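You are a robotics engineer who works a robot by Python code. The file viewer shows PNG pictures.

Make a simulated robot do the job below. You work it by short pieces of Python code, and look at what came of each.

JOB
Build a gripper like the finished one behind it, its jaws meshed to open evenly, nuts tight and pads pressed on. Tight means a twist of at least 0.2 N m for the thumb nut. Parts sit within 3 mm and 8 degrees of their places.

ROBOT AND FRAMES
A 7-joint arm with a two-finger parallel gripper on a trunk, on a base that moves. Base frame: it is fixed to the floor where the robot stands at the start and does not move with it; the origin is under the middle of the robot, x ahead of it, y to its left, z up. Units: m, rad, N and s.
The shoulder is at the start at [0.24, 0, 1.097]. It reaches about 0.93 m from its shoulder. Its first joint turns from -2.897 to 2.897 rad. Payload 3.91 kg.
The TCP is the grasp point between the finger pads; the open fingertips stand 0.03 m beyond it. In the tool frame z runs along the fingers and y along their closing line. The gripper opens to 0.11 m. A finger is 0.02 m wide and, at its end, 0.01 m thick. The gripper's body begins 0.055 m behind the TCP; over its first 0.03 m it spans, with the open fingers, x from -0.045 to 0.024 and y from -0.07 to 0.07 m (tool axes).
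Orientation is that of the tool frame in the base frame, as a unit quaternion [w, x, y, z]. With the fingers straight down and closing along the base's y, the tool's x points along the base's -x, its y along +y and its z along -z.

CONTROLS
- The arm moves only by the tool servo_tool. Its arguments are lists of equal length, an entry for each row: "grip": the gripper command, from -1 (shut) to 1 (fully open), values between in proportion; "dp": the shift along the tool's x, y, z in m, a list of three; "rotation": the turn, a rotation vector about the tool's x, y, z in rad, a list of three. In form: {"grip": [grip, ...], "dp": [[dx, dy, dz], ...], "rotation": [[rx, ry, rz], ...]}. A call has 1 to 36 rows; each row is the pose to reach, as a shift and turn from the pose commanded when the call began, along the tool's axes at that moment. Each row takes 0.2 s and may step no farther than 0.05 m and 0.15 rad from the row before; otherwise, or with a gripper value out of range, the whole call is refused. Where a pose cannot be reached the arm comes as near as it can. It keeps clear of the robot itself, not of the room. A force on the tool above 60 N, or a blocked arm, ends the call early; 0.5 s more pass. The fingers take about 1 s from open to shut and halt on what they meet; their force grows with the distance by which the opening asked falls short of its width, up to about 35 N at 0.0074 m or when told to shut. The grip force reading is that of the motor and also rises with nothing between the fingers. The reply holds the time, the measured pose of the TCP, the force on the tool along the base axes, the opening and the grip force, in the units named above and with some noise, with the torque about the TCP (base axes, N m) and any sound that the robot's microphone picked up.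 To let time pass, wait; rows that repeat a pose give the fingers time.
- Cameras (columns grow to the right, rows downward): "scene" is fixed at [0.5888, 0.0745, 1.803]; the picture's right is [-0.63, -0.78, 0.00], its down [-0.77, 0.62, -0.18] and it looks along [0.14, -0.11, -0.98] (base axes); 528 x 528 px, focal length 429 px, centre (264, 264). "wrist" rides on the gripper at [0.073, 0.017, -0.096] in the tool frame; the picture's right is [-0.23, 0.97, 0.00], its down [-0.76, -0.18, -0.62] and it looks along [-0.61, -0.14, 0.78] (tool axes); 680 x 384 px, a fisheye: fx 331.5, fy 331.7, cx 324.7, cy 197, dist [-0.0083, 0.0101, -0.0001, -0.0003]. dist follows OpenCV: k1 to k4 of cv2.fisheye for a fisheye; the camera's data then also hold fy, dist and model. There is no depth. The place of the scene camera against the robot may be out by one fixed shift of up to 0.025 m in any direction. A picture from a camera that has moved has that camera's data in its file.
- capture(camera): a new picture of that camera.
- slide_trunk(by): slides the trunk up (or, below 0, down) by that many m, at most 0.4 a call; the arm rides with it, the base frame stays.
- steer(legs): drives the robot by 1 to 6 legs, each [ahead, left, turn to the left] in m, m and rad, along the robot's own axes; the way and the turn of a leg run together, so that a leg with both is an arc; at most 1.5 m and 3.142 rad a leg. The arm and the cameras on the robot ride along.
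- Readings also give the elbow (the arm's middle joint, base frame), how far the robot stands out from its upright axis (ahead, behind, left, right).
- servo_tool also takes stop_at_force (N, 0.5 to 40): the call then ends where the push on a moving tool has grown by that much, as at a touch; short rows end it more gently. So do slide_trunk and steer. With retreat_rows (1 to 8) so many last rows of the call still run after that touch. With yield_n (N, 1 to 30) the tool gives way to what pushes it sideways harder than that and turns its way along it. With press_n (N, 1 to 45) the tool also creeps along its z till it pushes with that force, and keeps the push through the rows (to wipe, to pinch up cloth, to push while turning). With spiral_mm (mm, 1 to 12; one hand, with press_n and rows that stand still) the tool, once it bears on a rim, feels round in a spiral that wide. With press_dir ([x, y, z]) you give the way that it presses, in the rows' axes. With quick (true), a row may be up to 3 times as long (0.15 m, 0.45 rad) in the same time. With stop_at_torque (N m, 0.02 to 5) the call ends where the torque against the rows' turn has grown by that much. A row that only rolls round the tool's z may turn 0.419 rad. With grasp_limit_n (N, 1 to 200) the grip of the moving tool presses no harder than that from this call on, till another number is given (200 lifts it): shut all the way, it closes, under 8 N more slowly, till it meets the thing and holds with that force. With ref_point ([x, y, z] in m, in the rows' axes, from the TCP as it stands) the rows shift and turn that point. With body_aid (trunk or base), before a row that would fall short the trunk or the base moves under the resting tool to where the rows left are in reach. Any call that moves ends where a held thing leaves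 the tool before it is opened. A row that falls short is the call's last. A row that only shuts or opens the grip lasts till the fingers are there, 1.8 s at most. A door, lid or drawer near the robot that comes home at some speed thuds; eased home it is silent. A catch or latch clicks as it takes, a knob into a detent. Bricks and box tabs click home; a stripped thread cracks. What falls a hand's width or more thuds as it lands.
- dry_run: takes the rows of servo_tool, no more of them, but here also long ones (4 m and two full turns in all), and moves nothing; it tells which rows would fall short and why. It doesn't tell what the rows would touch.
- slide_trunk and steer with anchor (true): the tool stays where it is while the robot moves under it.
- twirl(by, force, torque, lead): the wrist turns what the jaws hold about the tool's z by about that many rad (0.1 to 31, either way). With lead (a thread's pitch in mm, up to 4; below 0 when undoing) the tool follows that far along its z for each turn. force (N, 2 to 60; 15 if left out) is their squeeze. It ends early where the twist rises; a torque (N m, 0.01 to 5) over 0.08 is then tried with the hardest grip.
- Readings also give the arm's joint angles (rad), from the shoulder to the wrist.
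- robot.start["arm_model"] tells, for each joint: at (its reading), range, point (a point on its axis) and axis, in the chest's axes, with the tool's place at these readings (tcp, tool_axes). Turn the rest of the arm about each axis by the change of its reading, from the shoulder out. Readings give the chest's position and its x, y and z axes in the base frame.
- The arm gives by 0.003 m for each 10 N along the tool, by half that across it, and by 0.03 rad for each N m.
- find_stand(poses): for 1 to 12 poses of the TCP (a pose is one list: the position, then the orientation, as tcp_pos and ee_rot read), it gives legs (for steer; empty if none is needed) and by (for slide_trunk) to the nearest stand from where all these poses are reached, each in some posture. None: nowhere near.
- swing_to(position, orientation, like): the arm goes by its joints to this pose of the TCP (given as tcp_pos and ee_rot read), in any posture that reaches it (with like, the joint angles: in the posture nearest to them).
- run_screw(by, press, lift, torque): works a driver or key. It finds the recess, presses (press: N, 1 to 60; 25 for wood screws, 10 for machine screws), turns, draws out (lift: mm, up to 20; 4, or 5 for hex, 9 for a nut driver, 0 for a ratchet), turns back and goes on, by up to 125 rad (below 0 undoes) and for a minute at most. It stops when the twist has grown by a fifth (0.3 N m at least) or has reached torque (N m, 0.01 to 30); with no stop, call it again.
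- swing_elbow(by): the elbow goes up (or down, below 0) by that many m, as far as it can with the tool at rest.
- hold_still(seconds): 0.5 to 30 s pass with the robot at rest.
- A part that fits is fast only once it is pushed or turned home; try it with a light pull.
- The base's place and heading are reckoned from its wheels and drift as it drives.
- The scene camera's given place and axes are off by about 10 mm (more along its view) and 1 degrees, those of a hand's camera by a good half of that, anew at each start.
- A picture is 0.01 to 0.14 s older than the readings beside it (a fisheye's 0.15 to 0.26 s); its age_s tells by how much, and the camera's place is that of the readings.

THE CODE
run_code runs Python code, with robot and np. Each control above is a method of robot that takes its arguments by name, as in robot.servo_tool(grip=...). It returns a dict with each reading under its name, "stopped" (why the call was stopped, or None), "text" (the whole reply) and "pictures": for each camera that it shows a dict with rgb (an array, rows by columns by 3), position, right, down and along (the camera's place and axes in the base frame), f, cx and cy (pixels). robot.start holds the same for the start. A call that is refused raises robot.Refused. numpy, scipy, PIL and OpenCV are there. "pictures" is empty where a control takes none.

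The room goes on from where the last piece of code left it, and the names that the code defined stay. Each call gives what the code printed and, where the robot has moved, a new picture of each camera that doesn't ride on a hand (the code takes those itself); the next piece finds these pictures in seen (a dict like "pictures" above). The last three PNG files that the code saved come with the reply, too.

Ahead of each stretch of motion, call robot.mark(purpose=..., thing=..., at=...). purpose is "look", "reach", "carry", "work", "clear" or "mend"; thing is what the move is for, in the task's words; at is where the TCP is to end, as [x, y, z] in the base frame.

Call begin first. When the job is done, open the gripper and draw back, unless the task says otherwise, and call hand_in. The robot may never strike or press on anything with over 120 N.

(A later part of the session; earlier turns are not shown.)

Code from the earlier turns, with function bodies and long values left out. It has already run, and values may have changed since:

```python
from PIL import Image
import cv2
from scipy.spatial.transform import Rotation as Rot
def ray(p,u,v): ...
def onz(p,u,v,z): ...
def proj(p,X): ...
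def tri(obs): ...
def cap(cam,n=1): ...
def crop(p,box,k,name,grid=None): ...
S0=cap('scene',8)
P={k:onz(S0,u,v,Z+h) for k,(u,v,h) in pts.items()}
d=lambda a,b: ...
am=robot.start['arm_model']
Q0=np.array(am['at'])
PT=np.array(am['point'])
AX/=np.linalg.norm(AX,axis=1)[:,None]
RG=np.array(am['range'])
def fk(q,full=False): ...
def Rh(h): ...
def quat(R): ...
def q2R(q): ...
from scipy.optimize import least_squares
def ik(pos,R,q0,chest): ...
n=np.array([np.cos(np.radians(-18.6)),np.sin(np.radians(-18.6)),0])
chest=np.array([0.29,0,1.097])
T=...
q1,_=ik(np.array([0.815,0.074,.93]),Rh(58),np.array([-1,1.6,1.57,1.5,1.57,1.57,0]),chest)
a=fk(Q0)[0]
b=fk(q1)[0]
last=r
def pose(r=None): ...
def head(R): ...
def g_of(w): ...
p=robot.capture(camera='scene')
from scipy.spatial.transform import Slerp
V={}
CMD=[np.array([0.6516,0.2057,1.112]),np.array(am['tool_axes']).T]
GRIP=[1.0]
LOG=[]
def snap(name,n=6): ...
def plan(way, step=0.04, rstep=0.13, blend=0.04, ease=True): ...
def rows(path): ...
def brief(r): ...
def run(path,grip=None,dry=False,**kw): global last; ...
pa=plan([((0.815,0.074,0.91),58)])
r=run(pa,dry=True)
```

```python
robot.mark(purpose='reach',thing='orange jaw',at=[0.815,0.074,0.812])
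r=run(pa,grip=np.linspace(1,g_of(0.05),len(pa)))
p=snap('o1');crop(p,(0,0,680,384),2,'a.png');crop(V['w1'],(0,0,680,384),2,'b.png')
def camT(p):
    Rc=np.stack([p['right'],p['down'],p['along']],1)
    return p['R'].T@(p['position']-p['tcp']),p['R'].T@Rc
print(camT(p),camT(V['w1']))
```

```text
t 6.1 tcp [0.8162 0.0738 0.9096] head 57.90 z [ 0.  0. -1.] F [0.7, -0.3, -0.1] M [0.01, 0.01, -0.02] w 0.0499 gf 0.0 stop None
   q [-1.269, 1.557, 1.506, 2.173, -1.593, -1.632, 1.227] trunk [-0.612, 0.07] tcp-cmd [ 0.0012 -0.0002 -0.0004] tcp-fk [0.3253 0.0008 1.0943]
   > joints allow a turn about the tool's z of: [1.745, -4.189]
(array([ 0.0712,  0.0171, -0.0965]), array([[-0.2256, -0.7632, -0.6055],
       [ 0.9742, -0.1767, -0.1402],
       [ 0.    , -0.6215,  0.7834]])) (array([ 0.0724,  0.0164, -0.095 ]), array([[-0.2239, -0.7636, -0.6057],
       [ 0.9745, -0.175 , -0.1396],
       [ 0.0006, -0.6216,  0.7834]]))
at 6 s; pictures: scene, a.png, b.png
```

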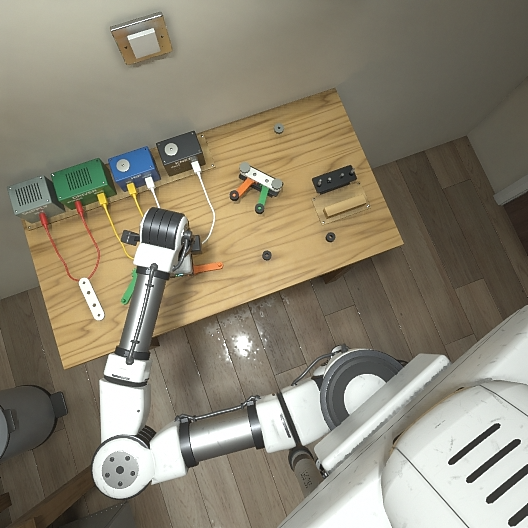

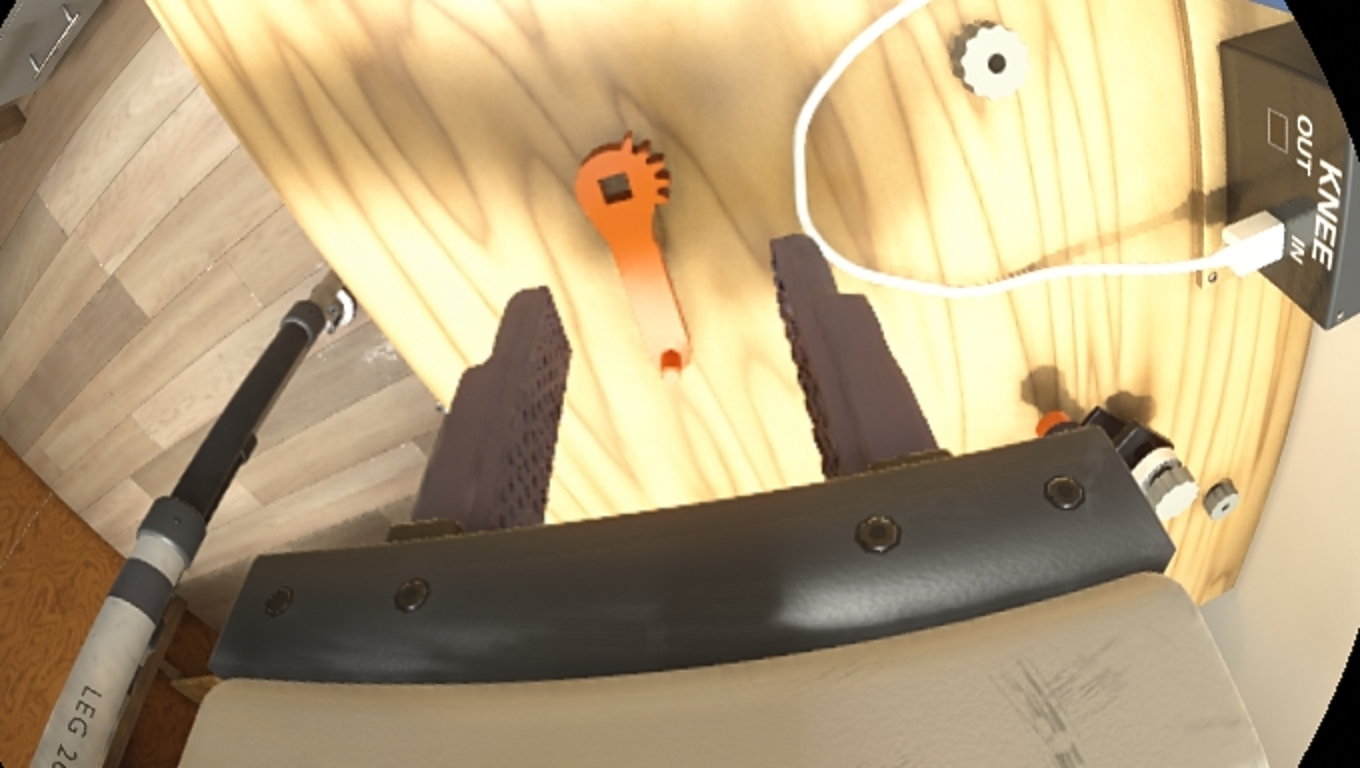

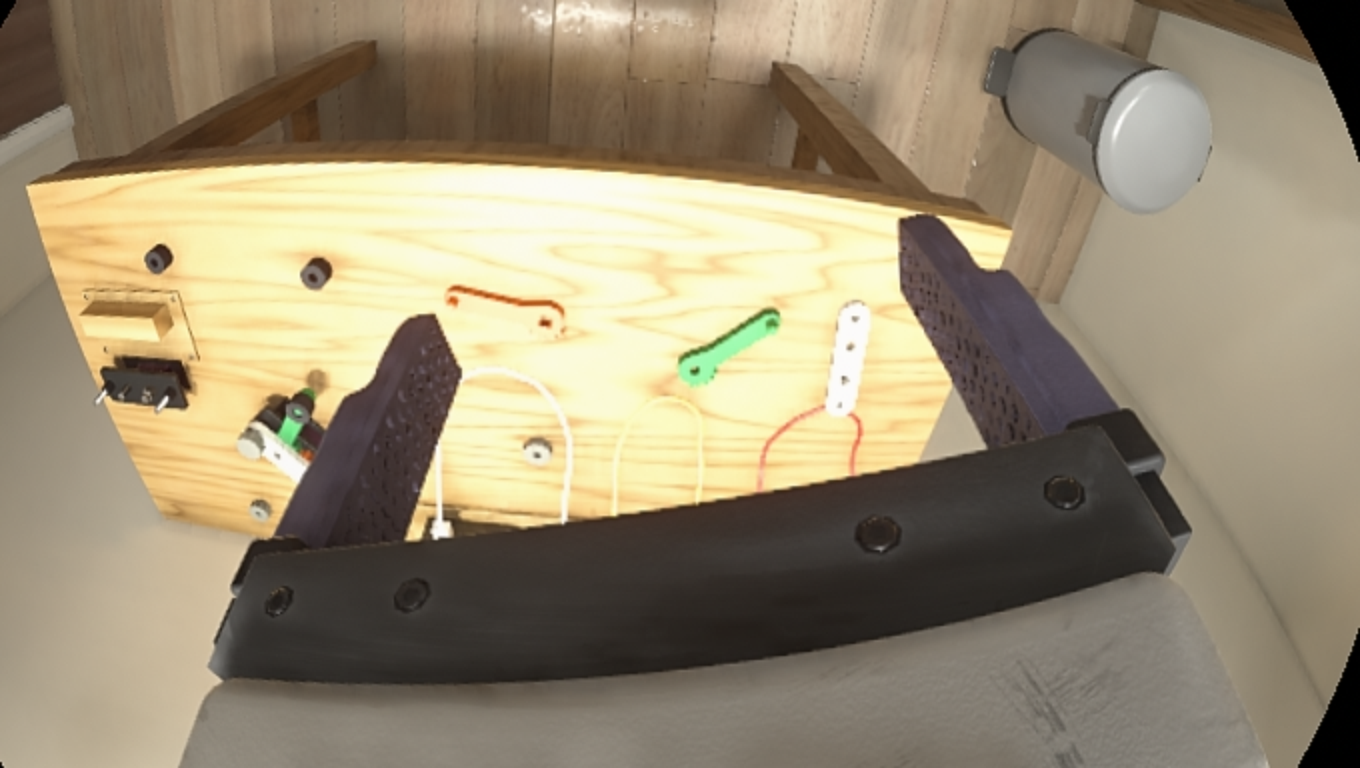

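```python
from PIL import ImageDraw
def tile(items,name,k=8,half=30,cols=3):
    S=2*half*k;rowsn=(len(items)+cols-1)//cols
    out=Image.new('RGB',(S*min(cols,len(items)),S*rowsn))
    for i,it in enumerate(items):
        p,u,v=it[:3];u0,v0=int(round(u))-half,int(round(v))-half
        im=Image.fromarray(p['rgb']).crop((u0,v0,u0+2*half,v0+2*half)).resize((S,S),Image.BICUBIC);d=ImageDraw.Draw(im)
        for x in range(u0,u0+2*half):
            if x%5==0:
                X=(x-u0+.5)*k;d.line([X,0,X,6],fill=(0,0,255))
                if x%10==0:d.text((X-8,8),str(x),fill=(0,0,255))
        for y in range(v0,v0+2*half):
            if y%5==0:
                Y=(y-v0+.5)*k;d.line([0,Y,6,Y],fill=(0,0,255))
                if y%10==0:d.text((8,Y-5),str(y),fill=(0,0,255))
        for x in range(u0,u0+2*half):
            for y in range(v0,v0+2*half):
                if x%10==0 and y%10==0:
                    X,Y=(x-u0+.5)*k,(y-v0+.5)*k;d.ellipse([X-1,Y-1,X+1,Y+1],fill=(0,160,255))
        if len(it)>3:
            for a,b in it[3]:
                X,Y=(a-u0+.5)*k,(b-v0+.5)*k;d.ellipse([X-1.2,Y-1.2,X+1.2,Y+1.2],fill=(255,0,255))
        out.paste(im,((i%cols)*S,(i//cols)*S))
    out.save(name)
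tile([(V['o1'],270,160),(V['o1'],400,135),(V['o1'],311,90),(V['w1'],215,175),(V['w1'],462,125),(V['o1'],585,235)],'a.png')
for nm in ('o1','w1'):
    p=V[nm];w=p['w']/2
    print(proj(p,[p['tcp']+p['R']@np.array(x) for x in [(.01,-w,.03),(-.01,-w,.03),(.01,w,.03),(-.01,w,.03)]]))
print(tri([(V['o1'],307.3,93),(V['w1'],272.5,161.5)]))
print(tri([(V['o1'],498,31.5),(V['w1'],268.5,226.5)]))
print(tri([(V['o1'],611.8,253),(V['w1'],129.5,256)]))
```

```text
[[262.6761 141.0091]
 [276.3926 177.2776]
 [375.8882 117.4215]
 [382.2906 156.9082]]
[[204.5231 159.0847]
 [220.9647 192.4192]
 [447.1526 109.9497]
 [448.4876 149.6051]]
(array([0.809 , 0.0859, 0.8062]), [0.005517144708275106, 0.005517144708275091])
(array([0.9249, 0.0406, 0.8147]), [0.006226482167559876, 0.006226482167560043])
(array([ 0.9442, -0.2778,  0.82  ]), [0.004337948994661224, 0.00433794899466107])
at 6 s; pictures: a.png
```

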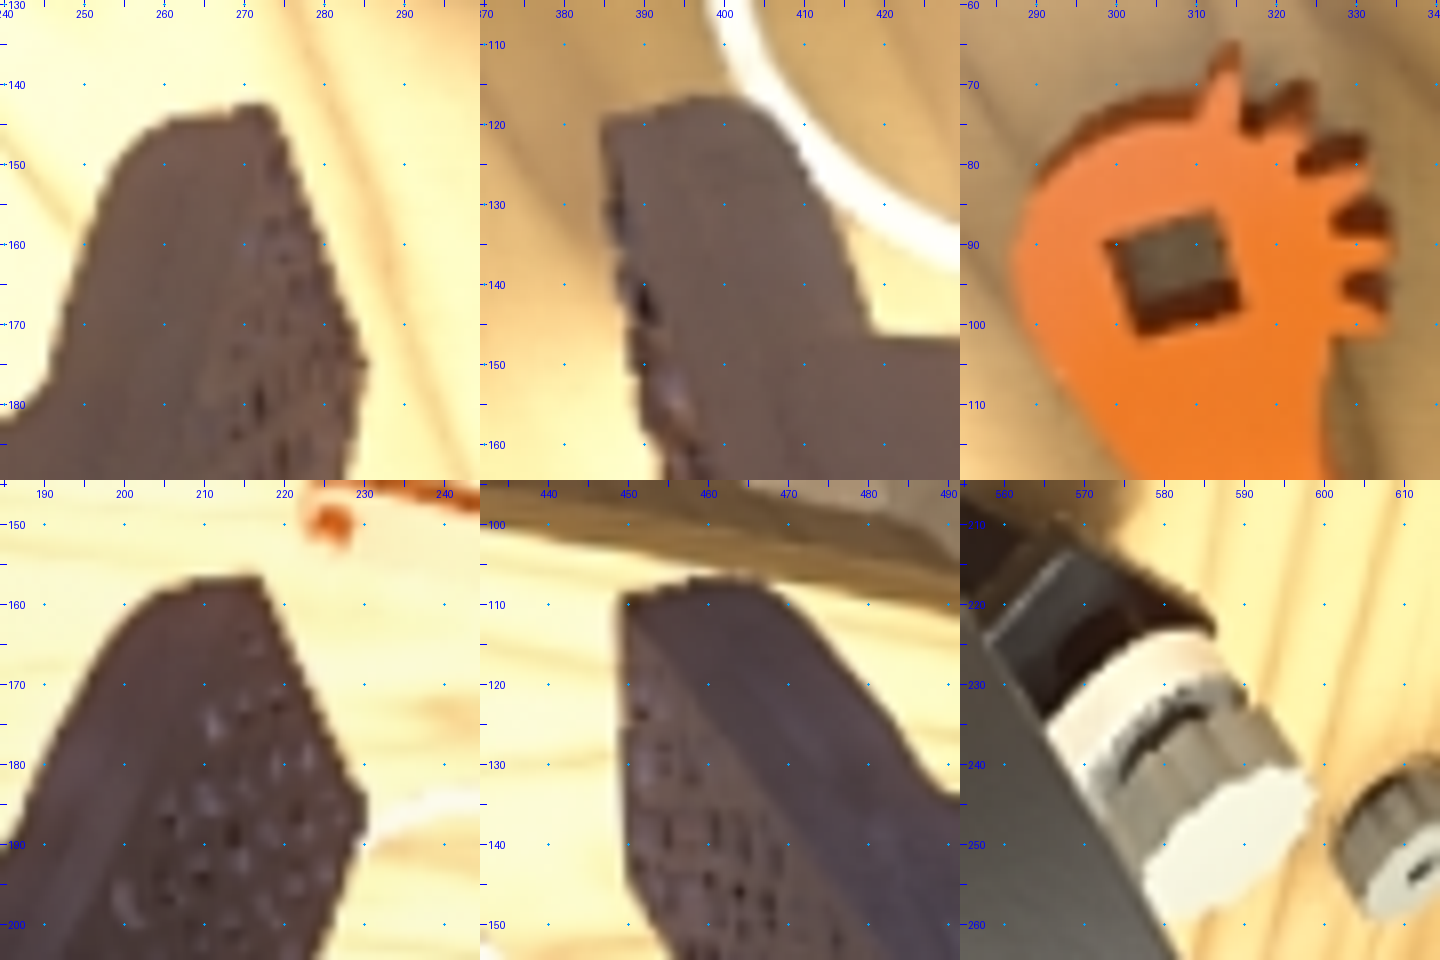

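```python
def rect(p,z,x0,x1,y0,y1,res):
    xs=np.arange(x1,x0,-res);ys=np.arange(y1,y0,-res)
    X,Y=np.meshgrid(xs,ys,indexing='ij')
    uv=proj(p,np.stack([X.ravel(),Y.ravel(),np.full(X.size,z)],1)).reshape(X.shape+(2,)).astype(np.float32)
    return cv2.remap(p['rgb'],uv[...,0],uv[...,1],cv2.INTER_CUBIC),uv
w1=V['w1'];o1=V['o1']
tile([(w1,15,93),(w1,78,132),(w1,157,138),(w1,272,161),(w1,268,226),(w1,130,255),(w1,347,185),(w1,427,166),(w1,421,196),(w1,505,115),(w1,80,257),(w1,87,150),(o1,498,31),(o1,611,253),(o1,335,184)],'a.png',k=10,half=15,cols=5)
tile([(S0,403,244),(S0,330,237),(S0,267,255),(S0,190,270),(S0,175,217),(S0,279,128),(S0,138,273),(S0,86,288),(S0,97,310),(S0,64,369),(S0,335,88),(S0,323,222),(S0,220,265),(S0,212,165),(o1,606,138)],'b.png',k=10,half=15,cols=5)
```

```text
at 6 s; pictures: a.png, b.png
```

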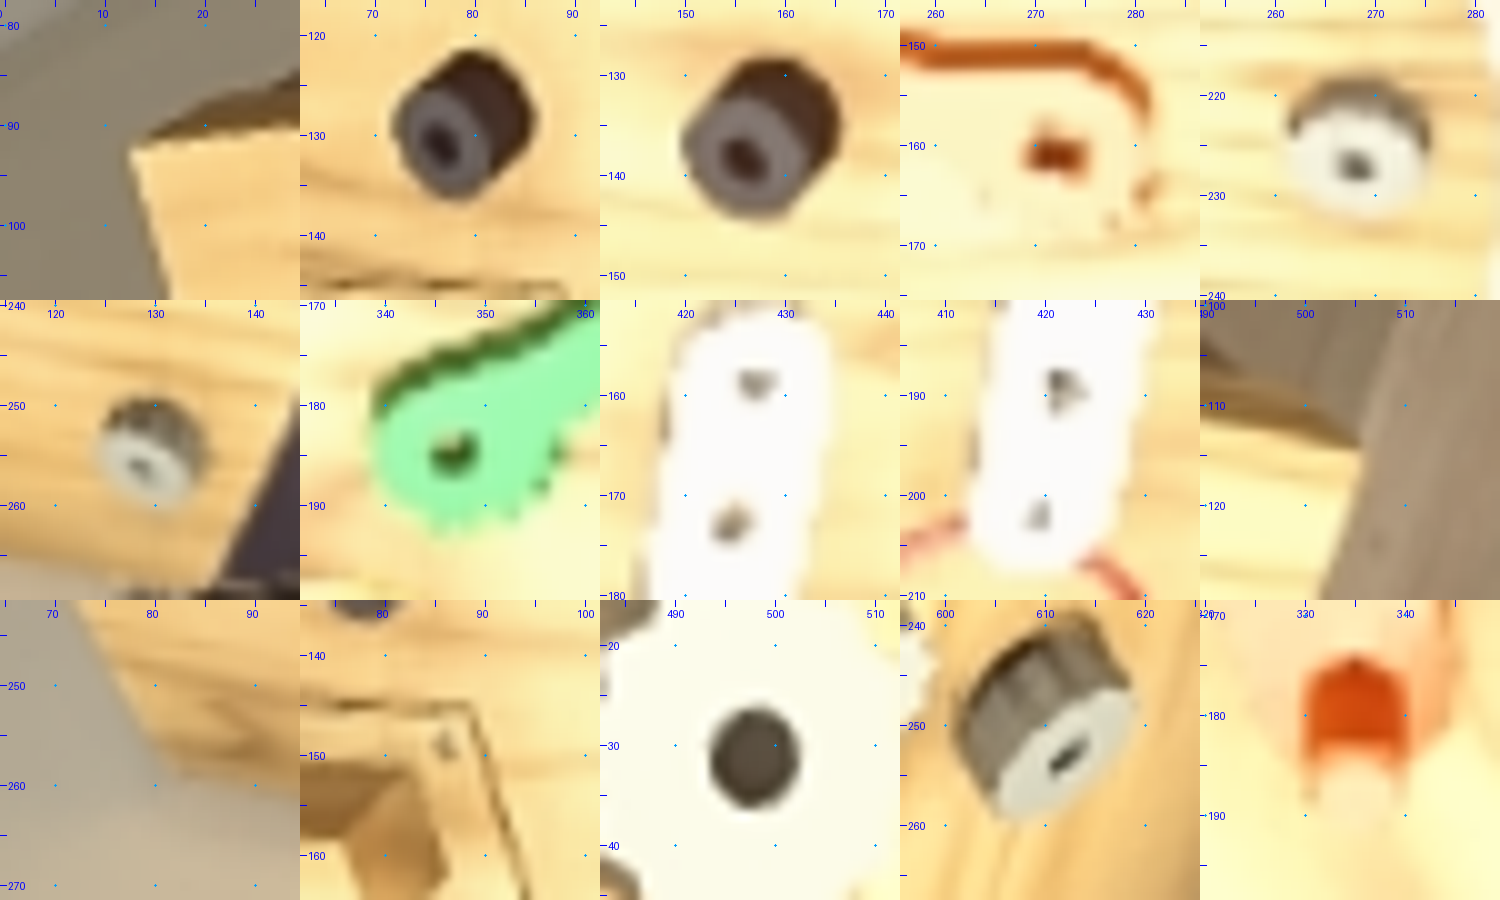

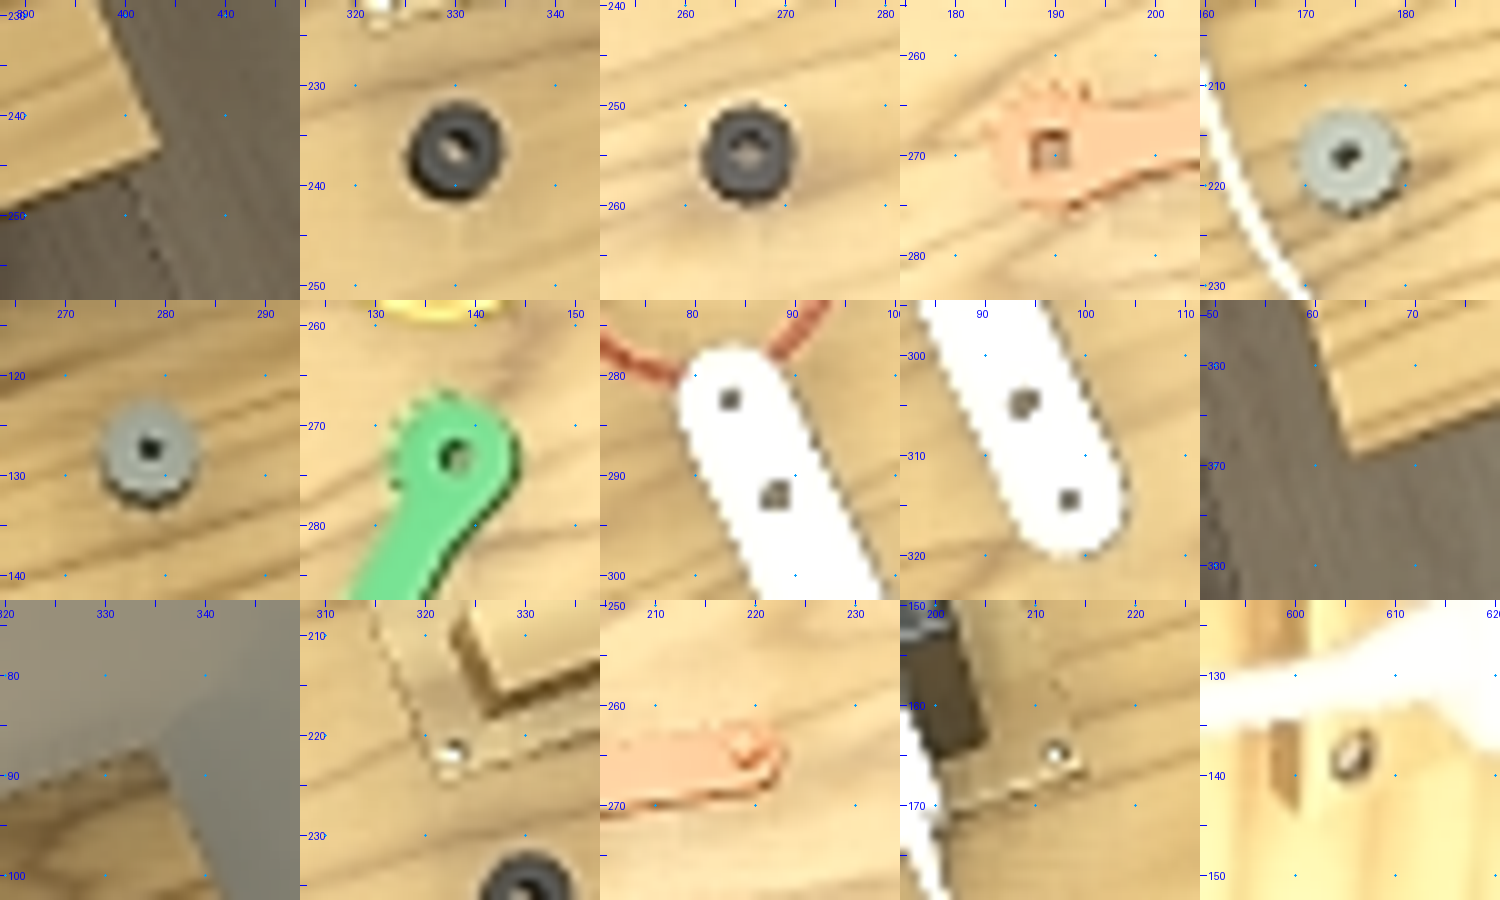

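```python
HE_t0=np.array([0.0723,0.0172,-0.0957]);HE_R0=Rot.from_matrix((camT(w1)[1]+camT(o1)[1])/2).as_matrix()
OBS={
'cFR':{'S':(403.6,243.3),'w1':(12.3,92.3)},
'cFL':{'S':(63.8,369.0),'w1':(505.8,114.4)},
'cBR':{'S':(334.7,87.2),'w1':(81.6,258.6)},
'pad2':{'S':(330.2,236.1),'w1':(76.6,131)},
'pad1':{'S':(266.4,254.4),'w1':(155.9,138.4)},
'o_hole':{'S':(189.4,269.4),'w1':(272.2,160.2),'o1':(307.3,93.8)},
'nut1':{'S':(174.2,217.0),'w1':(268.1,227.1),'o1':(497.9,31.1)},
'nut2':{'S':(278.4,127.3),'w1':(128.7,256.4),'o1':(612.1,253.1)},
'g_hole':{'S':(138.1,273.1),'w1':(347,184.7)},
'cov0':{'S':(83.5,282.4),'w1':(419.3,202)},'cov1':{'S':(88.1,292),'w1':(422,189.4)},
'cov2':{'S':(93.9,304.8),'w1':(424.7,172.8)},'cov3':{'S':(98.4,314.5),'w1':(427,158.8)},
'screwJ':{'S':(322.8,221.8),'w1':(86.3,149)},
'screwB':{'S':(212.1,164.8),'o1':(605.8,138)},
'o_peg':{'S':(219,263.8),'o1':(335,187.8)},
}
HT={'cFR':(0,.0005),'cFL':(0,.0005),'cBR':(0,.0005),'o_hole':(.006,.002),'g_hole':(.006,.002),'cov0':(.006,.002),'cov3':(.006,.002),'nut1':(.016,.004),'nut2':(.016,.004),'pad1':(.016,.003),'pad2':(.016,.003)}
FING=[(.0499,1,-1,273.3,142.2,.7),(.0499,-1,-1,285.5,174,1.5),(.0499,1,1,384.7,119,.7),(.1102,1,-1,217,156.3,.7),(.1102,-1,-1,230.5,185,1.5),(.1102,1,1,448.6,108.8,.7),(.1102,-1,1,449.8,145,1.5)]
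def mkcam(p,pos,Rc):
    c=dict(p);c['position']=pos;c['right'],c['down'],c['along']=Rc.T;return c
SR0=Rot.from_matrix(np.stack([S0['right'],S0['down'],S0['along']],1)).as_matrix()
rv=lambda x:Rot.from_rotvec(x).as_matrix()
CAL={};PTS={};ZT_PRIOR=[0.79,0.05];FIX={}
def ba(sp=0.0005,sr=0.0015,verbose=True):
    views=sorted({v for o in OBS.values() for v in o if v!='S'});names=list(OBS)
    def cams(x):
        t=HE_t0+x[:3];R=HE_R0@rv(x[3:6]);C={'T':mkcam(w1,t,R),'S':mkcam(S0,S0['position']+x[6:9],SR0@rv(x[9:12]))}
        for i,v in enumerate(views):
            e=x[16+6*i:22+6*i];Rt=V[v]['R']@rv(e[3:]);pt=V[v]['tcp']+e[:3];C[v]=mkcam(V[v],pt+Rt@t,Rt@R);C[v]['tcp']=pt;C[v]['R']=Rt
        return C
    n0=16+6*len(views)
    idx={v:[i for i,k in enumerate(names) if v in OBS[k]] for v in views+['S']}
    uv={v:np.array([OBS[names[i]][v] for i in idx[v]]) for v in idx}
    def f(x):
        C=cams(x);X=x[n0:].reshape(-1,3);r=[]
        for v in idx: r.append((proj(C[v],X[idx[v]])-uv[v]).ravel()/.4)
        r.append([(X[names.index(k),2]-x[12]-h)/s for k,(h,s) in HT.items() if k in names])
        for k,(p_,s_) in FIX.items(): r.append((X[names.index(k)]-p_)/s_)
        F=np.array(FING);Xf=np.stack([F[:,1]*(.01+x[13]),F[:,2]*(F[:,0]/2+x[14]),np.full(len(F),.03+x[15])],1)
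        r.append(((proj(C['T'],Xf)-F[:,3:5])/F[:,5:6]).ravel())
        r+= [x[:3]/.006,x[3:6]/.012,x[6:9]/.02,x[9:12]/.02,x[13:16]/.0015,[(x[12]-ZT_PRIOR[0])/ZT_PRIOR[1]]]
        r.append((x[16:n0].reshape(-1,6)/np.array([sp]*3+[sr]*3)).ravel())
        return np.concatenate(r)
    x0=np.zeros(n0);x0[12]=.79
    if 'x' in CAL: x0[:16]=CAL['x'][:16]
    C=cams(x0)
    X0=[PTS[k] if k in PTS else tri([(C[v],*o) for v,o in OBS[k].items()])[0] for k in names]
    s=least_squares(f,np.r_[x0,np.ravel(X0)],x_scale=.001,loss='soft_l1',f_scale=2)
    x=s.x;sd=np.sqrt(np.diag(np.linalg.inv(s.jac.T@s.jac)));CAL['x']=x;CAL['C']=C=cams(x);X=x[n0:].reshape(-1,3)
    for i,k in enumerate(names): PTS[k]=X[i]
    print('cost',s.cost,'dof',len(s.fun)-len(x));print('HE',x[:6],sd[:6]);print('S',x[6:12]);print('zt',x[12],sd[12],'fing',x[13:16])
    for i,v in enumerate(views):print(v,x[16+6*i:22+6*i])
    for i,k in enumerate(names):
        if verbose is True and not k.startswith('_') or (verbose not in (True,False) and k in verbose): print(k,X[i],'sd',sd[n0+3*i:n0+3*i+3],{v:np.round(proj(C[v],X[i])[0]-o,1).tolist() for v,o in OBS[k].items()})
def cam(v):
    if v in CAL['C']: return CAL['C'][v]
    T=CAL['C']['T'];p=V[v];return mkcam(p,p['tcp']+p['R']@T['position'],p['R']@np.stack([T['right'],T['down'],T['along']],1))
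ba()
```

```text
cost 7.320707510849869 dof 47
HE [ 0.0034 -0.0021 -0.0077 -0.0012 -0.0085 -0.0009] [0.001  0.0004 0.0019 0.0034 0.0027 0.003 ]
S [-0.0167 -0.0029 -0.0117  0.005   0.0157  0.004 ]
zt 0.8016407994948529 0.002674465841033289 fing [-0.0007  0.0009  0.0004]
o1 [-0.     -0.0001 -0.     -0.     -0.      0.0008]
w1 [ 0.      0.0001  0.      0.0001 -0.     -0.0011]
cFR [ 0.5372 -0.3482  0.8016] sd [0.0021 0.0037 0.0027] {'S': [0.0, 0.0], 'w1': [0.0, 0.0]}
cFL [0.8043 0.4392 0.8016] sd [0.0016 0.0016 0.0027] {'S': [0.1, 0.2], 'w1': [-0.0, 0.2]}
cBR [ 0.9503 -0.4891  0.8016] sd [0.0027 0.004  0.0027] {'S': [-0.1, -0.0], 'w1': [-0.1, -0.0]}
pad2 [ 0.6595 -0.2191  0.8162] sd [0.0015 0.0027 0.0029] {'S': [-0.0, 0.1], 'w1': [-0.0, 0.1]}
pad1 [ 0.7202 -0.0748  0.8155] sd [0.0012 0.0018 0.003 ] {'S': [-0.1, 0.1], 'w1': [-0.1, 0.0]}
o_hole [0.8058 0.085  0.8096] sd [0.0007 0.0007 0.0023] {'S': [0.1, 0.1], 'w1': [0.0, -0.1], 'o1': [0.0, -0.0]}
nut1 [0.9268 0.0368 0.8155] sd [0.0012 0.0013 0.003 ] {'S': [-0.1, 0.1], 'w1': [0.0, 0.0], 'o1': [0.0, 0.0]}
nut2 [ 0.9494 -0.3013  0.8158] sd [0.0019 0.0029 0.0029] {'S': [0.1, -0.1], 'w1': [0.3, 0.2], 'o1': [-0.1, 0.1]}
g_hole [0.8745 0.1822 0.8085] sd [0.0015 0.001  0.0031] {'S': [-0.1, -0.2], 'w1': [-0.0, -0.1]}
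cov0 [0.9356 0.2917 0.8079] sd [0.0019 0.0013 0.0031] {'S': [0.2, -0.2], 'w1': [0.2, -0.0]}
cov1 [0.9108 0.2972 0.8075] sd [0.0023 0.0013 0.0039] {'S': [-0.1, 0.1], 'w1': [-0.1, -0.0]}
cov2 [0.8775 0.3028 0.8102] sd [0.0022 0.0013 0.004 ] {'S': [0.0, -0.0], 'w1': [0.0, 0.0]}
cov3 [0.854  0.3081 0.8083] sd [0.0017 0.0012 0.0031] {'S': [-0.1, -0.1], 'w1': [-0.0, -0.1]}
screwJ [ 0.6984 -0.2316  0.8058] sd [0.0015 0.0028 0.0032] {'S': [-0.0, -0.0], 'w1': [-0.0, -0.0]}
screwB [ 0.9777 -0.115   0.8072] sd [0.0016 0.0021 0.0027] {'S': [-0.0, -0.0], 'o1': [-0.0, 0.0]}
o_peg [0.7709 0.0243 0.8211] sd [0.0009 0.001  0.0025] {'S': [0.0, -0.0], 'o1': [-0.0, -0.0]}
at 6 s; pictures: none, as the robot has not moved
```

```python
def hv(h): return np.array([np.cos(np.radians(h)),np.sin(np.radians(h)),0])
def hd(a,b): return float(np.degrees(np.arctan2(b[1]-a[1],b[0]-a[0])))
h=hd(PTS['o_peg'],PTS['o_hole']);g=PTS['o_hole']-0.037*hv(h);g[2]=0.857
robot.mark(purpose='reach',thing='orange jaw',at=[g[0],g[1],0.832])
pa=plan([(g,h)],step=0.025)
r=run(pa,grip=g_of(0.032))
p=snap('o2');crop(p,(0,0,680,384),2,'a.png');print(camT(p))
c=cam('o2');a=proj(c,PTS['o_hole'])[0];b=proj(c,PTS['o_peg'])[0];print(a,b)
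tile([(p,*a,[a]),(p,*b,[b]),(p,285,155),(p,370,145)],'b.png',k=8,half=42,cols=2)
```

```text
t 7.5 tcp [0.7881 0.0527 0.8583] head 60.00 z [ 0.0025  0.0037 -1.    ] F [-0.6, -0.3, 0.8] M [0.0, -0.01, -0.02] w 0.0321 gf 0.0 stop None
   q [-1.281, 1.496, 1.639, 2.271, -1.466, -1.569, 1.105] trunk [-0.612, 0.07] tcp-cmd [ 0.0008 -0.0002  0.0013] tcp-fk [0.3253 0.0005 1.0975]
   > joints allow a turn about the tool's z of: [1.92, -4.189]
(array([ 0.0735,  0.0165, -0.0954]), array([[-0.2293, -0.7603, -0.6077],
       [ 0.9733, -0.179 , -0.1433],
       [ 0.0002, -0.6243,  0.7812]]))
[312.9219  63.0806] [344.4907 194.316 ]
at 7 s; pictures: scene, a.png, b.png
```

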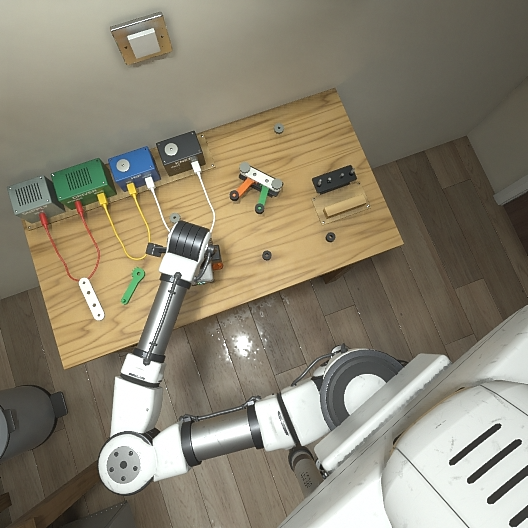

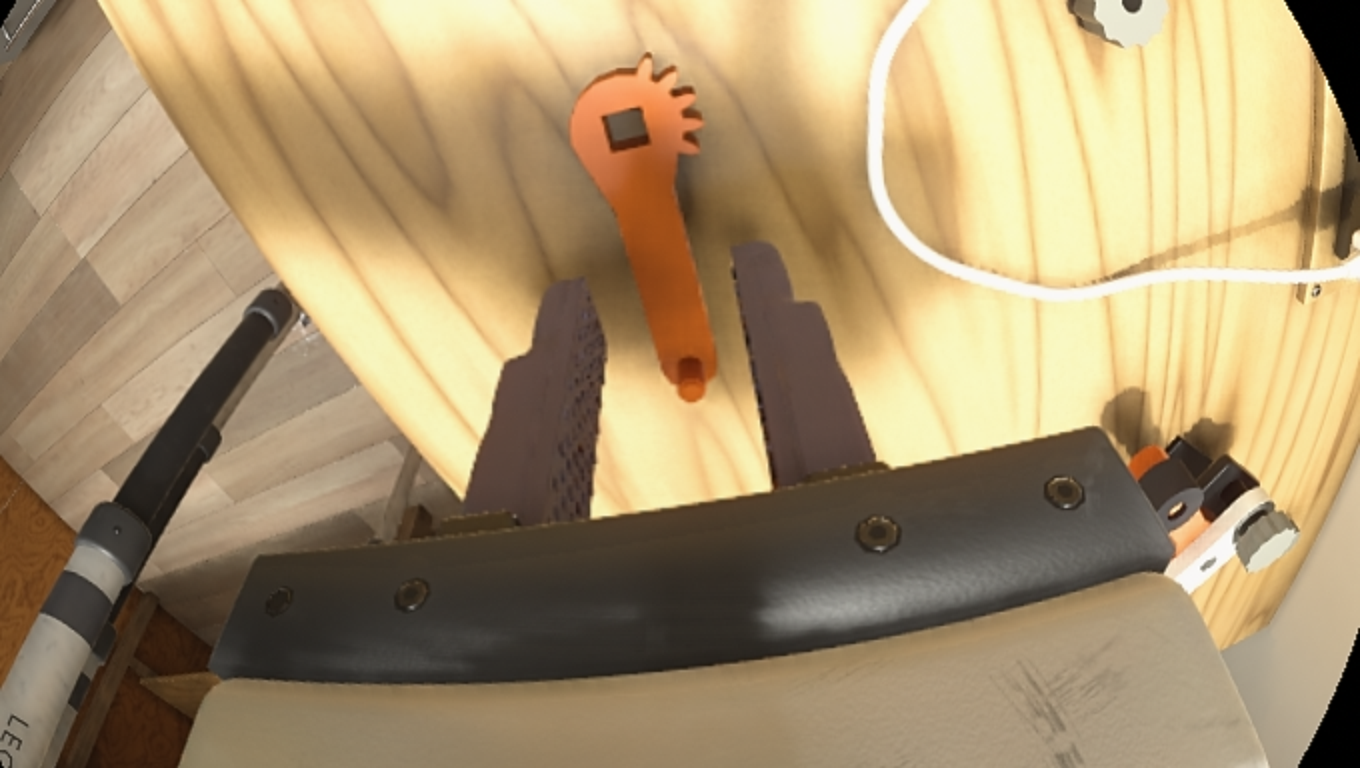

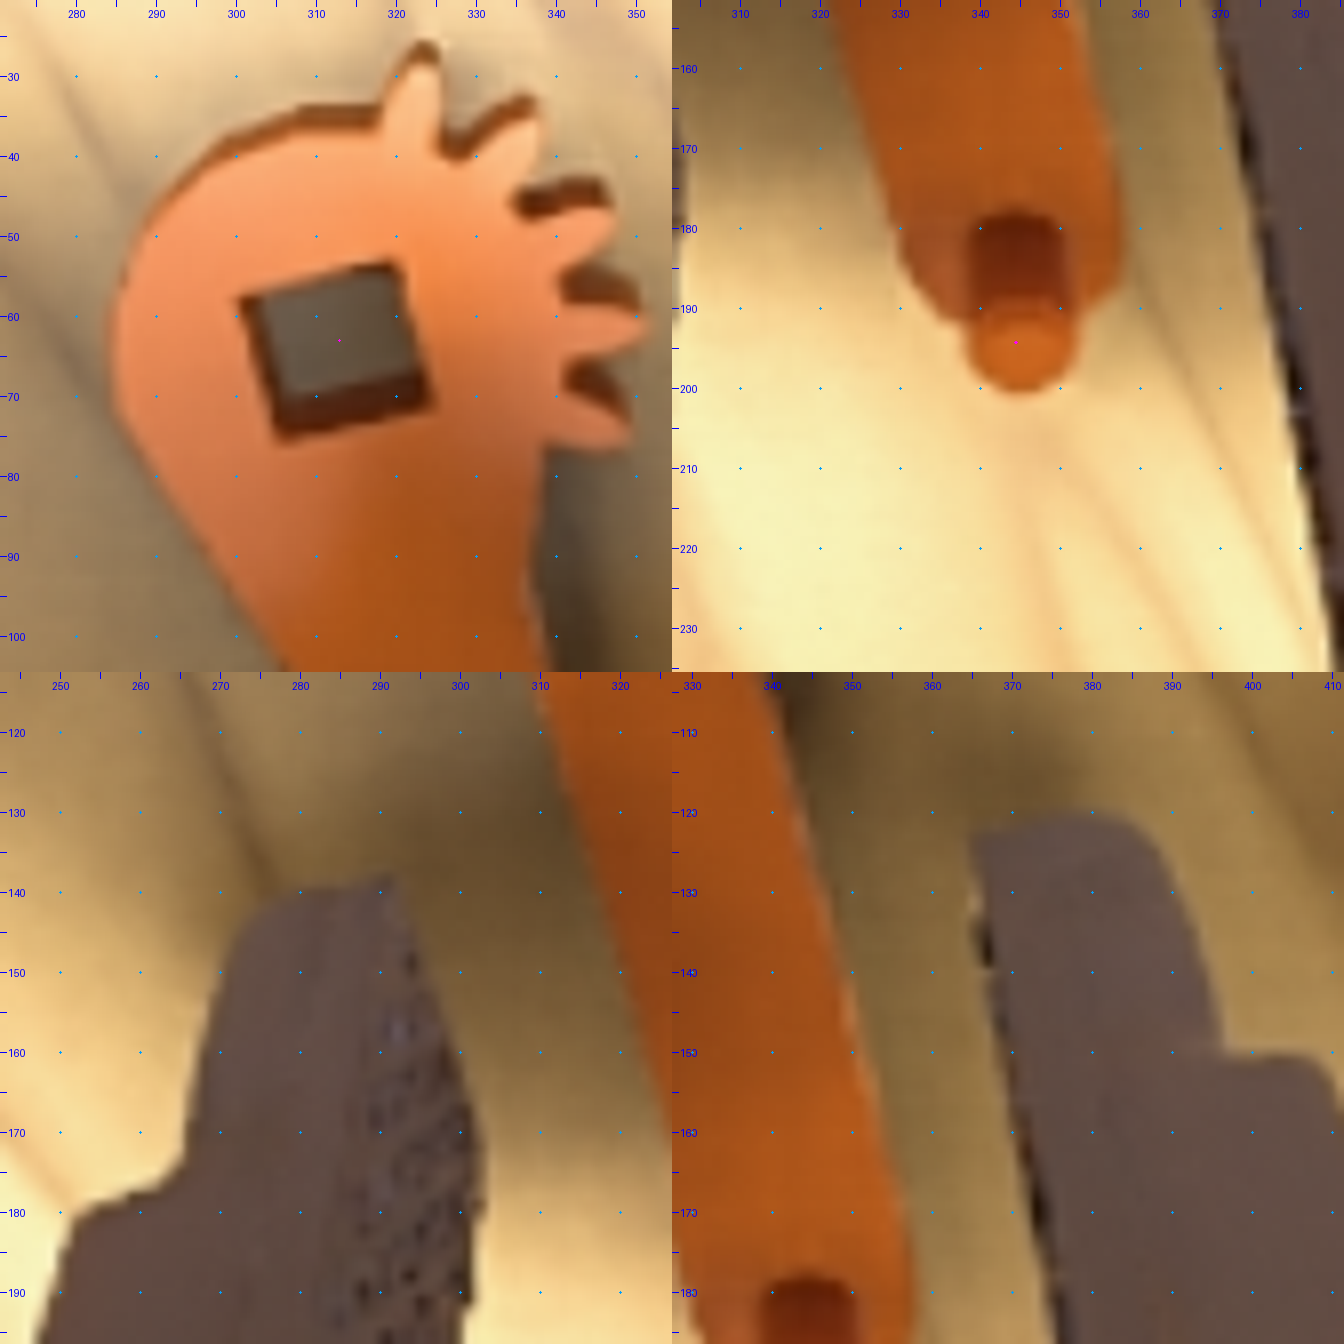

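```python
for k,p in V.items():
    f_,R_=fk(p['q']);Rc=np.stack([p['right'],p['down'],p['along']],1)
    print(k,'tcp-fk',p['tcp']-f_,'chest',p['chest'],'cam-fk',p['position']-R_@HE_t0-f_,'cmd-fk',p['cmd'][0]-f_)
    print('  rot vs fk: read',Rot.from_matrix(p['R']@R_.T).as_rotvec(),'cam',Rot.from_matrix(Rc@HE_R0.T@R_.T).as_rotvec(),'cmd',Rot.from_matrix(p['cmd'][1]@R_.T).as_rotvec())
OBS['o_hole']['o2']=(312.4,64.5);OBS['o_peg']['o2']=(345.3,194.6)
OBS['screwB']['o2']=(657.8,145)
for i,(a,b) in enumerate(zip([(299.8,57.3),(320,52.6),(324.9,71.6),(305,76.2)],[(298.2,89.4),(312.3,85.4),(316.2,98.2),(302.5,102.1)])): OBS['oc%d'%i]={'o2':a,'o1':b}
FING+=[(.0321,1,-1,291.8,137.7,.7),(.0321,1,1,364.5,122.7,.7)]
ba(verbose=['o_hole','o_peg','oc0','oc1','oc2','oc3','screwB'])
c=cam('o2');zt=PTS['o_hole'][2];H=onz(c,312.4,64.5,zt);pg=onz(c,345.3,194.6,PTS['o_peg'][2]);h=hd(pg,H);print(h,np.linalg.norm((H-pg)[:2]))
for uv in [(299.8,57.3),(320,52.6),(324.9,71.6),(305,76.2),(323.7,28.5),(337.4,35.5),(347,47.5),(351.4,61.5),(349.5,75.5),(336.3,93),(352.5,155),(321.7,155)]:
    d_=Rh(h).T@(onz(c,*uv,zt)-H);print(uv,d_*1000,np.linalg.norm(d_)*1000,np.degrees(np.arctan2(d_[1],d_[0])))
X=onz(c,305,76.2,zt)
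for t in (.005,.006,.007,.008): print(t,proj(c,X-[0,0,t]))
tile([(V['o2'],612,255),(V['o2'],640,145)],'a.png',k=7,half=50,cols=2)
```

```text
w1 tcp-fk [0.3248 0.0013 1.0973] chest [0.3245 0.0012 1.0958] cam-fk [0.3248 0.0004 1.0967] cmd-fk [0.3246 0.0013 1.0972]
  rot vs fk: read [ 0.0013  0.0008 -0.0006] cam [0.001  0.0008 0.0003] cmd [0.0012 0.0005 0.0017]
o1 tcp-fk [0.3253 0.0008 1.0943] chest [0.3256 0.0001 1.0955] cam-fk [0.3248 0.0001 1.0949] cmd-fk [0.3241 0.001  1.0947]
  rot vs fk: read [-0.002   0.0025 -0.    ] cam [-0.0022  0.0022 -0.0009] cmd [-0.002   0.0025  0.0018]
o2 tcp-fk [0.3253 0.0005 1.0975] chest [0.3252 0.001  1.0972] cam-fk [0.3251 0.002  1.0972] cmd-fk [0.3246 0.0007 1.0962]
  rot vs fk: read [-0.     -0.0005  0.0033] cam [-0.0027  0.0019 -0.0014] cmd [-0.0037  0.002   0.0059]
cost 10.891972452961738 dof 61
HE [ 0.0033 -0.0019 -0.0075 -0.0015 -0.0094 -0.0007] [0.0008 0.0004 0.0017 0.0031 0.0025 0.0029]
S [-0.0163 -0.0019 -0.0119  0.0054  0.0168  0.0039]
zt 0.8019120431943545 0.002522901172116222 fing [-0.0006  0.0008  0.0004]
o1 [-0.0001 -0.0002  0.0002 -0.0004 -0.0001  0.    ]
o2 [ 0.0001  0.0001 -0.0002  0.0004 -0.      0.0011]
w1 [ 0.      0.0001  0.      0.0001  0.0001 -0.0014]
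o_hole [0.8055 0.0848 0.8099] sd [0.0005 0.0006 0.0022] {'S': [0.2, 0.1], 'w1': [-0.1, -0.1], 'o1': [-0.1, 0.3], 'o2': [0.1, -0.3]}
screwB [ 0.9774 -0.1145  0.808 ] sd [0.0014 0.0019 0.0024] {'S': [-0.2, 0.0], 'o1': [0.2, 0.0], 'o2': [-0.2, 0.0]}
o_peg [0.7711 0.0241 0.8212] sd [0.0008 0.001  0.0023] {'S': [-0.0, -0.1], 'o1': [0.3, -0.3], 'o2': [-0.3, 0.2]}
oc0 [0.8035 0.0912 0.809 ] sd [0.0012 0.0008 0.0044] {'o2': [0.2, 0.0], 'o1': [-0.2, -0.0]}
oc1 [0.8115 0.0862 0.8078] sd [0.001  0.0009 0.0041] {'o2': [0.0, 0.0], 'o1': [-0.1, -0.0]}
oc2 [0.8061 0.0773 0.8054] sd [0.0012 0.0011 0.0047] {'o2': [-0.2, -0.1], 'o1': [0.2, 0.1]}
oc3 [0.7975 0.0821 0.8052] sd [0.0015 0.0011 0.0052] {'o2': [0.1, 0.0], 'o1': [-0.1, -0.0]}
60.69588816824579 0.06950275958994347
(299.8, 57.3) [ 4.9051 -4.7043  0.    ] 6.796312339470185 -43.80283441200571
(320, 52.6) [4.7677 4.8536 0.    ] 6.803592173725017 45.51172749593182
(324.9, 71.6) [-4.8388  4.7584  0.    ] 6.786520348667221 135.48004056857317
(305, 76.2) [-4.7629 -4.8723  0.    ] 6.813580453160869 -134.34938024425128
(323.7, 28.5) [15.5137  9.2943  0.    ] 18.08478970890973 30.925934628710117
(337.4, 35.5) [10.8612 14.4528  0.    ] 18.078960985339034 53.07516436573911
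(347, 47.5) [ 4.3024 17.3845  0.    ] 17.909017981232438 76.09940991332238
(351.4, 61.5) [-2.7884 17.88    0.    ] 18.096115113998945 98.86394938113129
(349.5, 75.5) [-9.3973 15.5294  0.    ] 18.151317034829525 121.17935575867604
(336.3, 93) [-16.7149   7.4386   0.    ] 18.2953259747328 156.0096757177252
(352.5, 155) [-52.9405   7.9233   0.    ] 53.53013620577826 171.48807566787687
(321.7, 155) [-49.1014  -8.0571   0.    ] 49.758039220043074 -170.68132699560704
0.005 [[305.6473  73.183 ]]
0.006 [[305.7725  72.6006]]
0.007 [[305.8964  72.0249]]
0.008 [[306.019   71.4559]]
at 7 s; pictures: a.png
```

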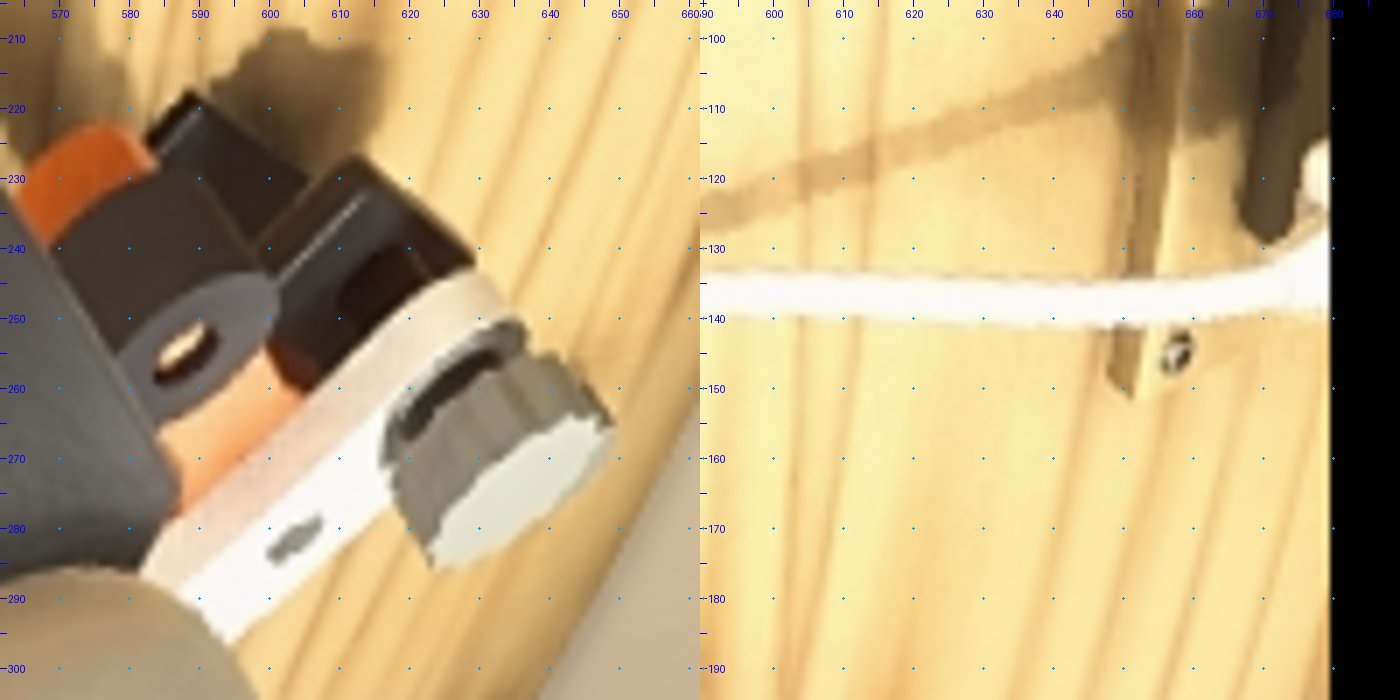

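```python
h=60.7;g=PTS['o_hole']-0.034*hv(h)
def col(xy,zs,R):
    R=Rh(R) if np.isscalar(R) else R
    return [(np.array([xy[0],xy[1],z]),R) for z in zs]
robot.mark(purpose='reach',thing='orange jaw',at=[g[0],g[1],0.832])
zs=[.852,.847,.842,.838,.836,.835,.834,.833,.832,.831,.830,.829,.828]
r=run(col(g,zs,h),grip=g_of(0.028),stop_at_force=2.5)
p=snap('o3');crop(p,(200,0,460,240),5,'a.png')
```

```text
t 10.8 tcp [0.7886 0.0544 0.8302] head 60.77 z [ 0.0017  0.001  -1.    ] F [0.2, 0.8, 0.2] M [0.02, -0.01, -0.01] w 0.028 gf 0.1 stop stopped in row 13: the force on the tool changed by as much as was asked; the commanded pose now lies on the row's line, as far along as the tool got
   q [-1.285, 1.459, 1.703, 2.253, -1.398, -1.539, 1.101] trunk [-0.612, 0.07] tcp-cmd [0. 0. 0.] tcp-fk [0.3241 0.0002 1.0972]
   > joints allow a turn about the tool's z of: [1.92, -4.189]
   > stopped in row 13: the force on the tool changed by as much as was asked; the commanded pose now lies on the row's line, as far along as the tool got
at 11 s; pictures: scene, a.png
```

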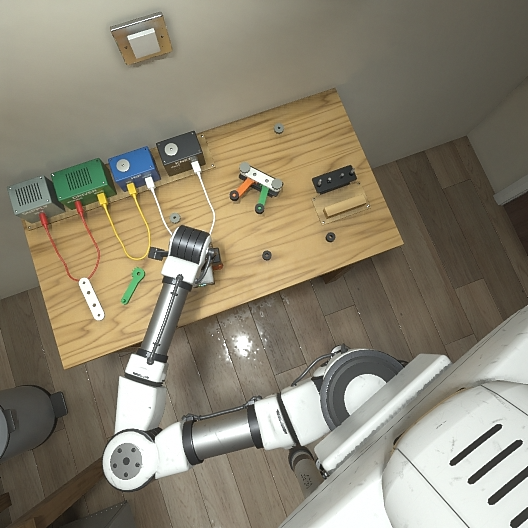

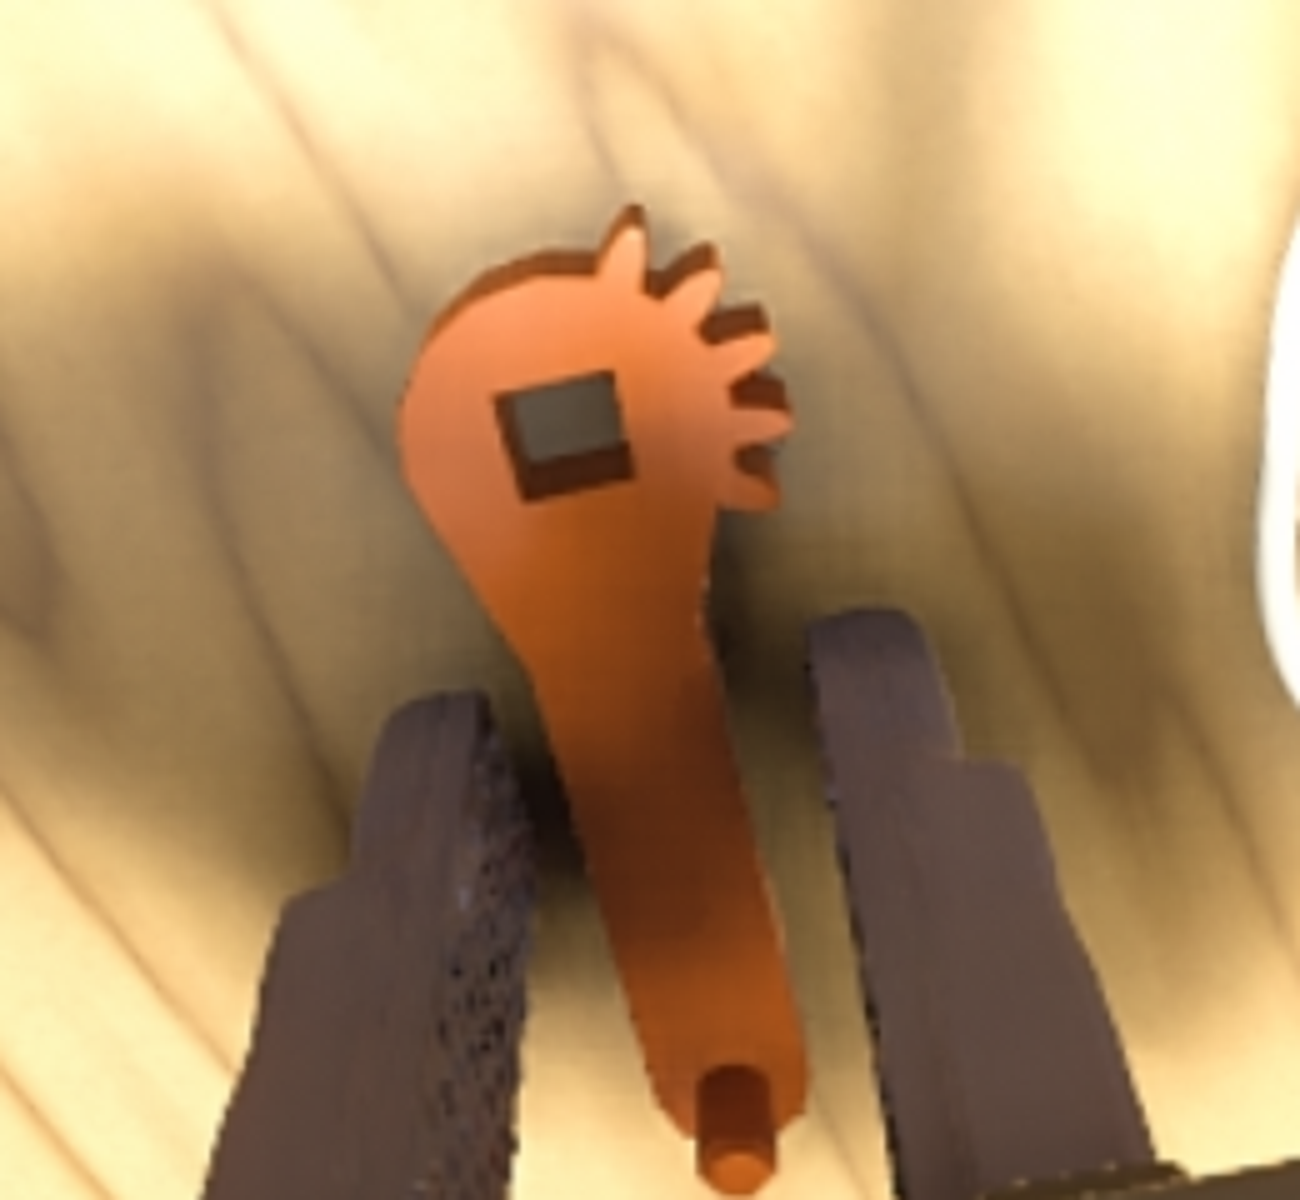

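```python
ZT_PRIOR[:]=[0.800,0.0005]
CMD[0]=np.array([g[0],g[1],0.8298]);CMD[1]=Rh(h)
r=run(col(g,[.8306],h),grip=-1)
p=snap('o4')
tile([(V['o3'],312,87),(V['o3'],347,228),(p,312,87),(p,347,228)],'a.png',k=12,half=22,cols=2)
tile([(w1,70,190),(S0,338,180),(w1,65,160),(S0,345,205)],'b.png',k=11,half=28,cols=2)
```

```text
t 11.5 tcp [0.7882 0.0548 0.8308] head 60.93 z [ 0.0017  0.001  -1.    ] F [0.3, 0.5, -0.3] M [0.03, -0.02, 0.0] w 0.0145 gf 34.9 stop None
   q [-1.288, 1.461, 1.702, 2.257, -1.401, -1.541, 1.101] trunk [-0.612, 0.07] tcp-cmd [-0.0006 -0.0004  0.0002] tcp-fk [0.3252 0.0001 1.0969]
   > joints allow a turn about the tool's z of: [1.92, -4.189]
at 12 s; pictures: scene, a.png, b.png
```

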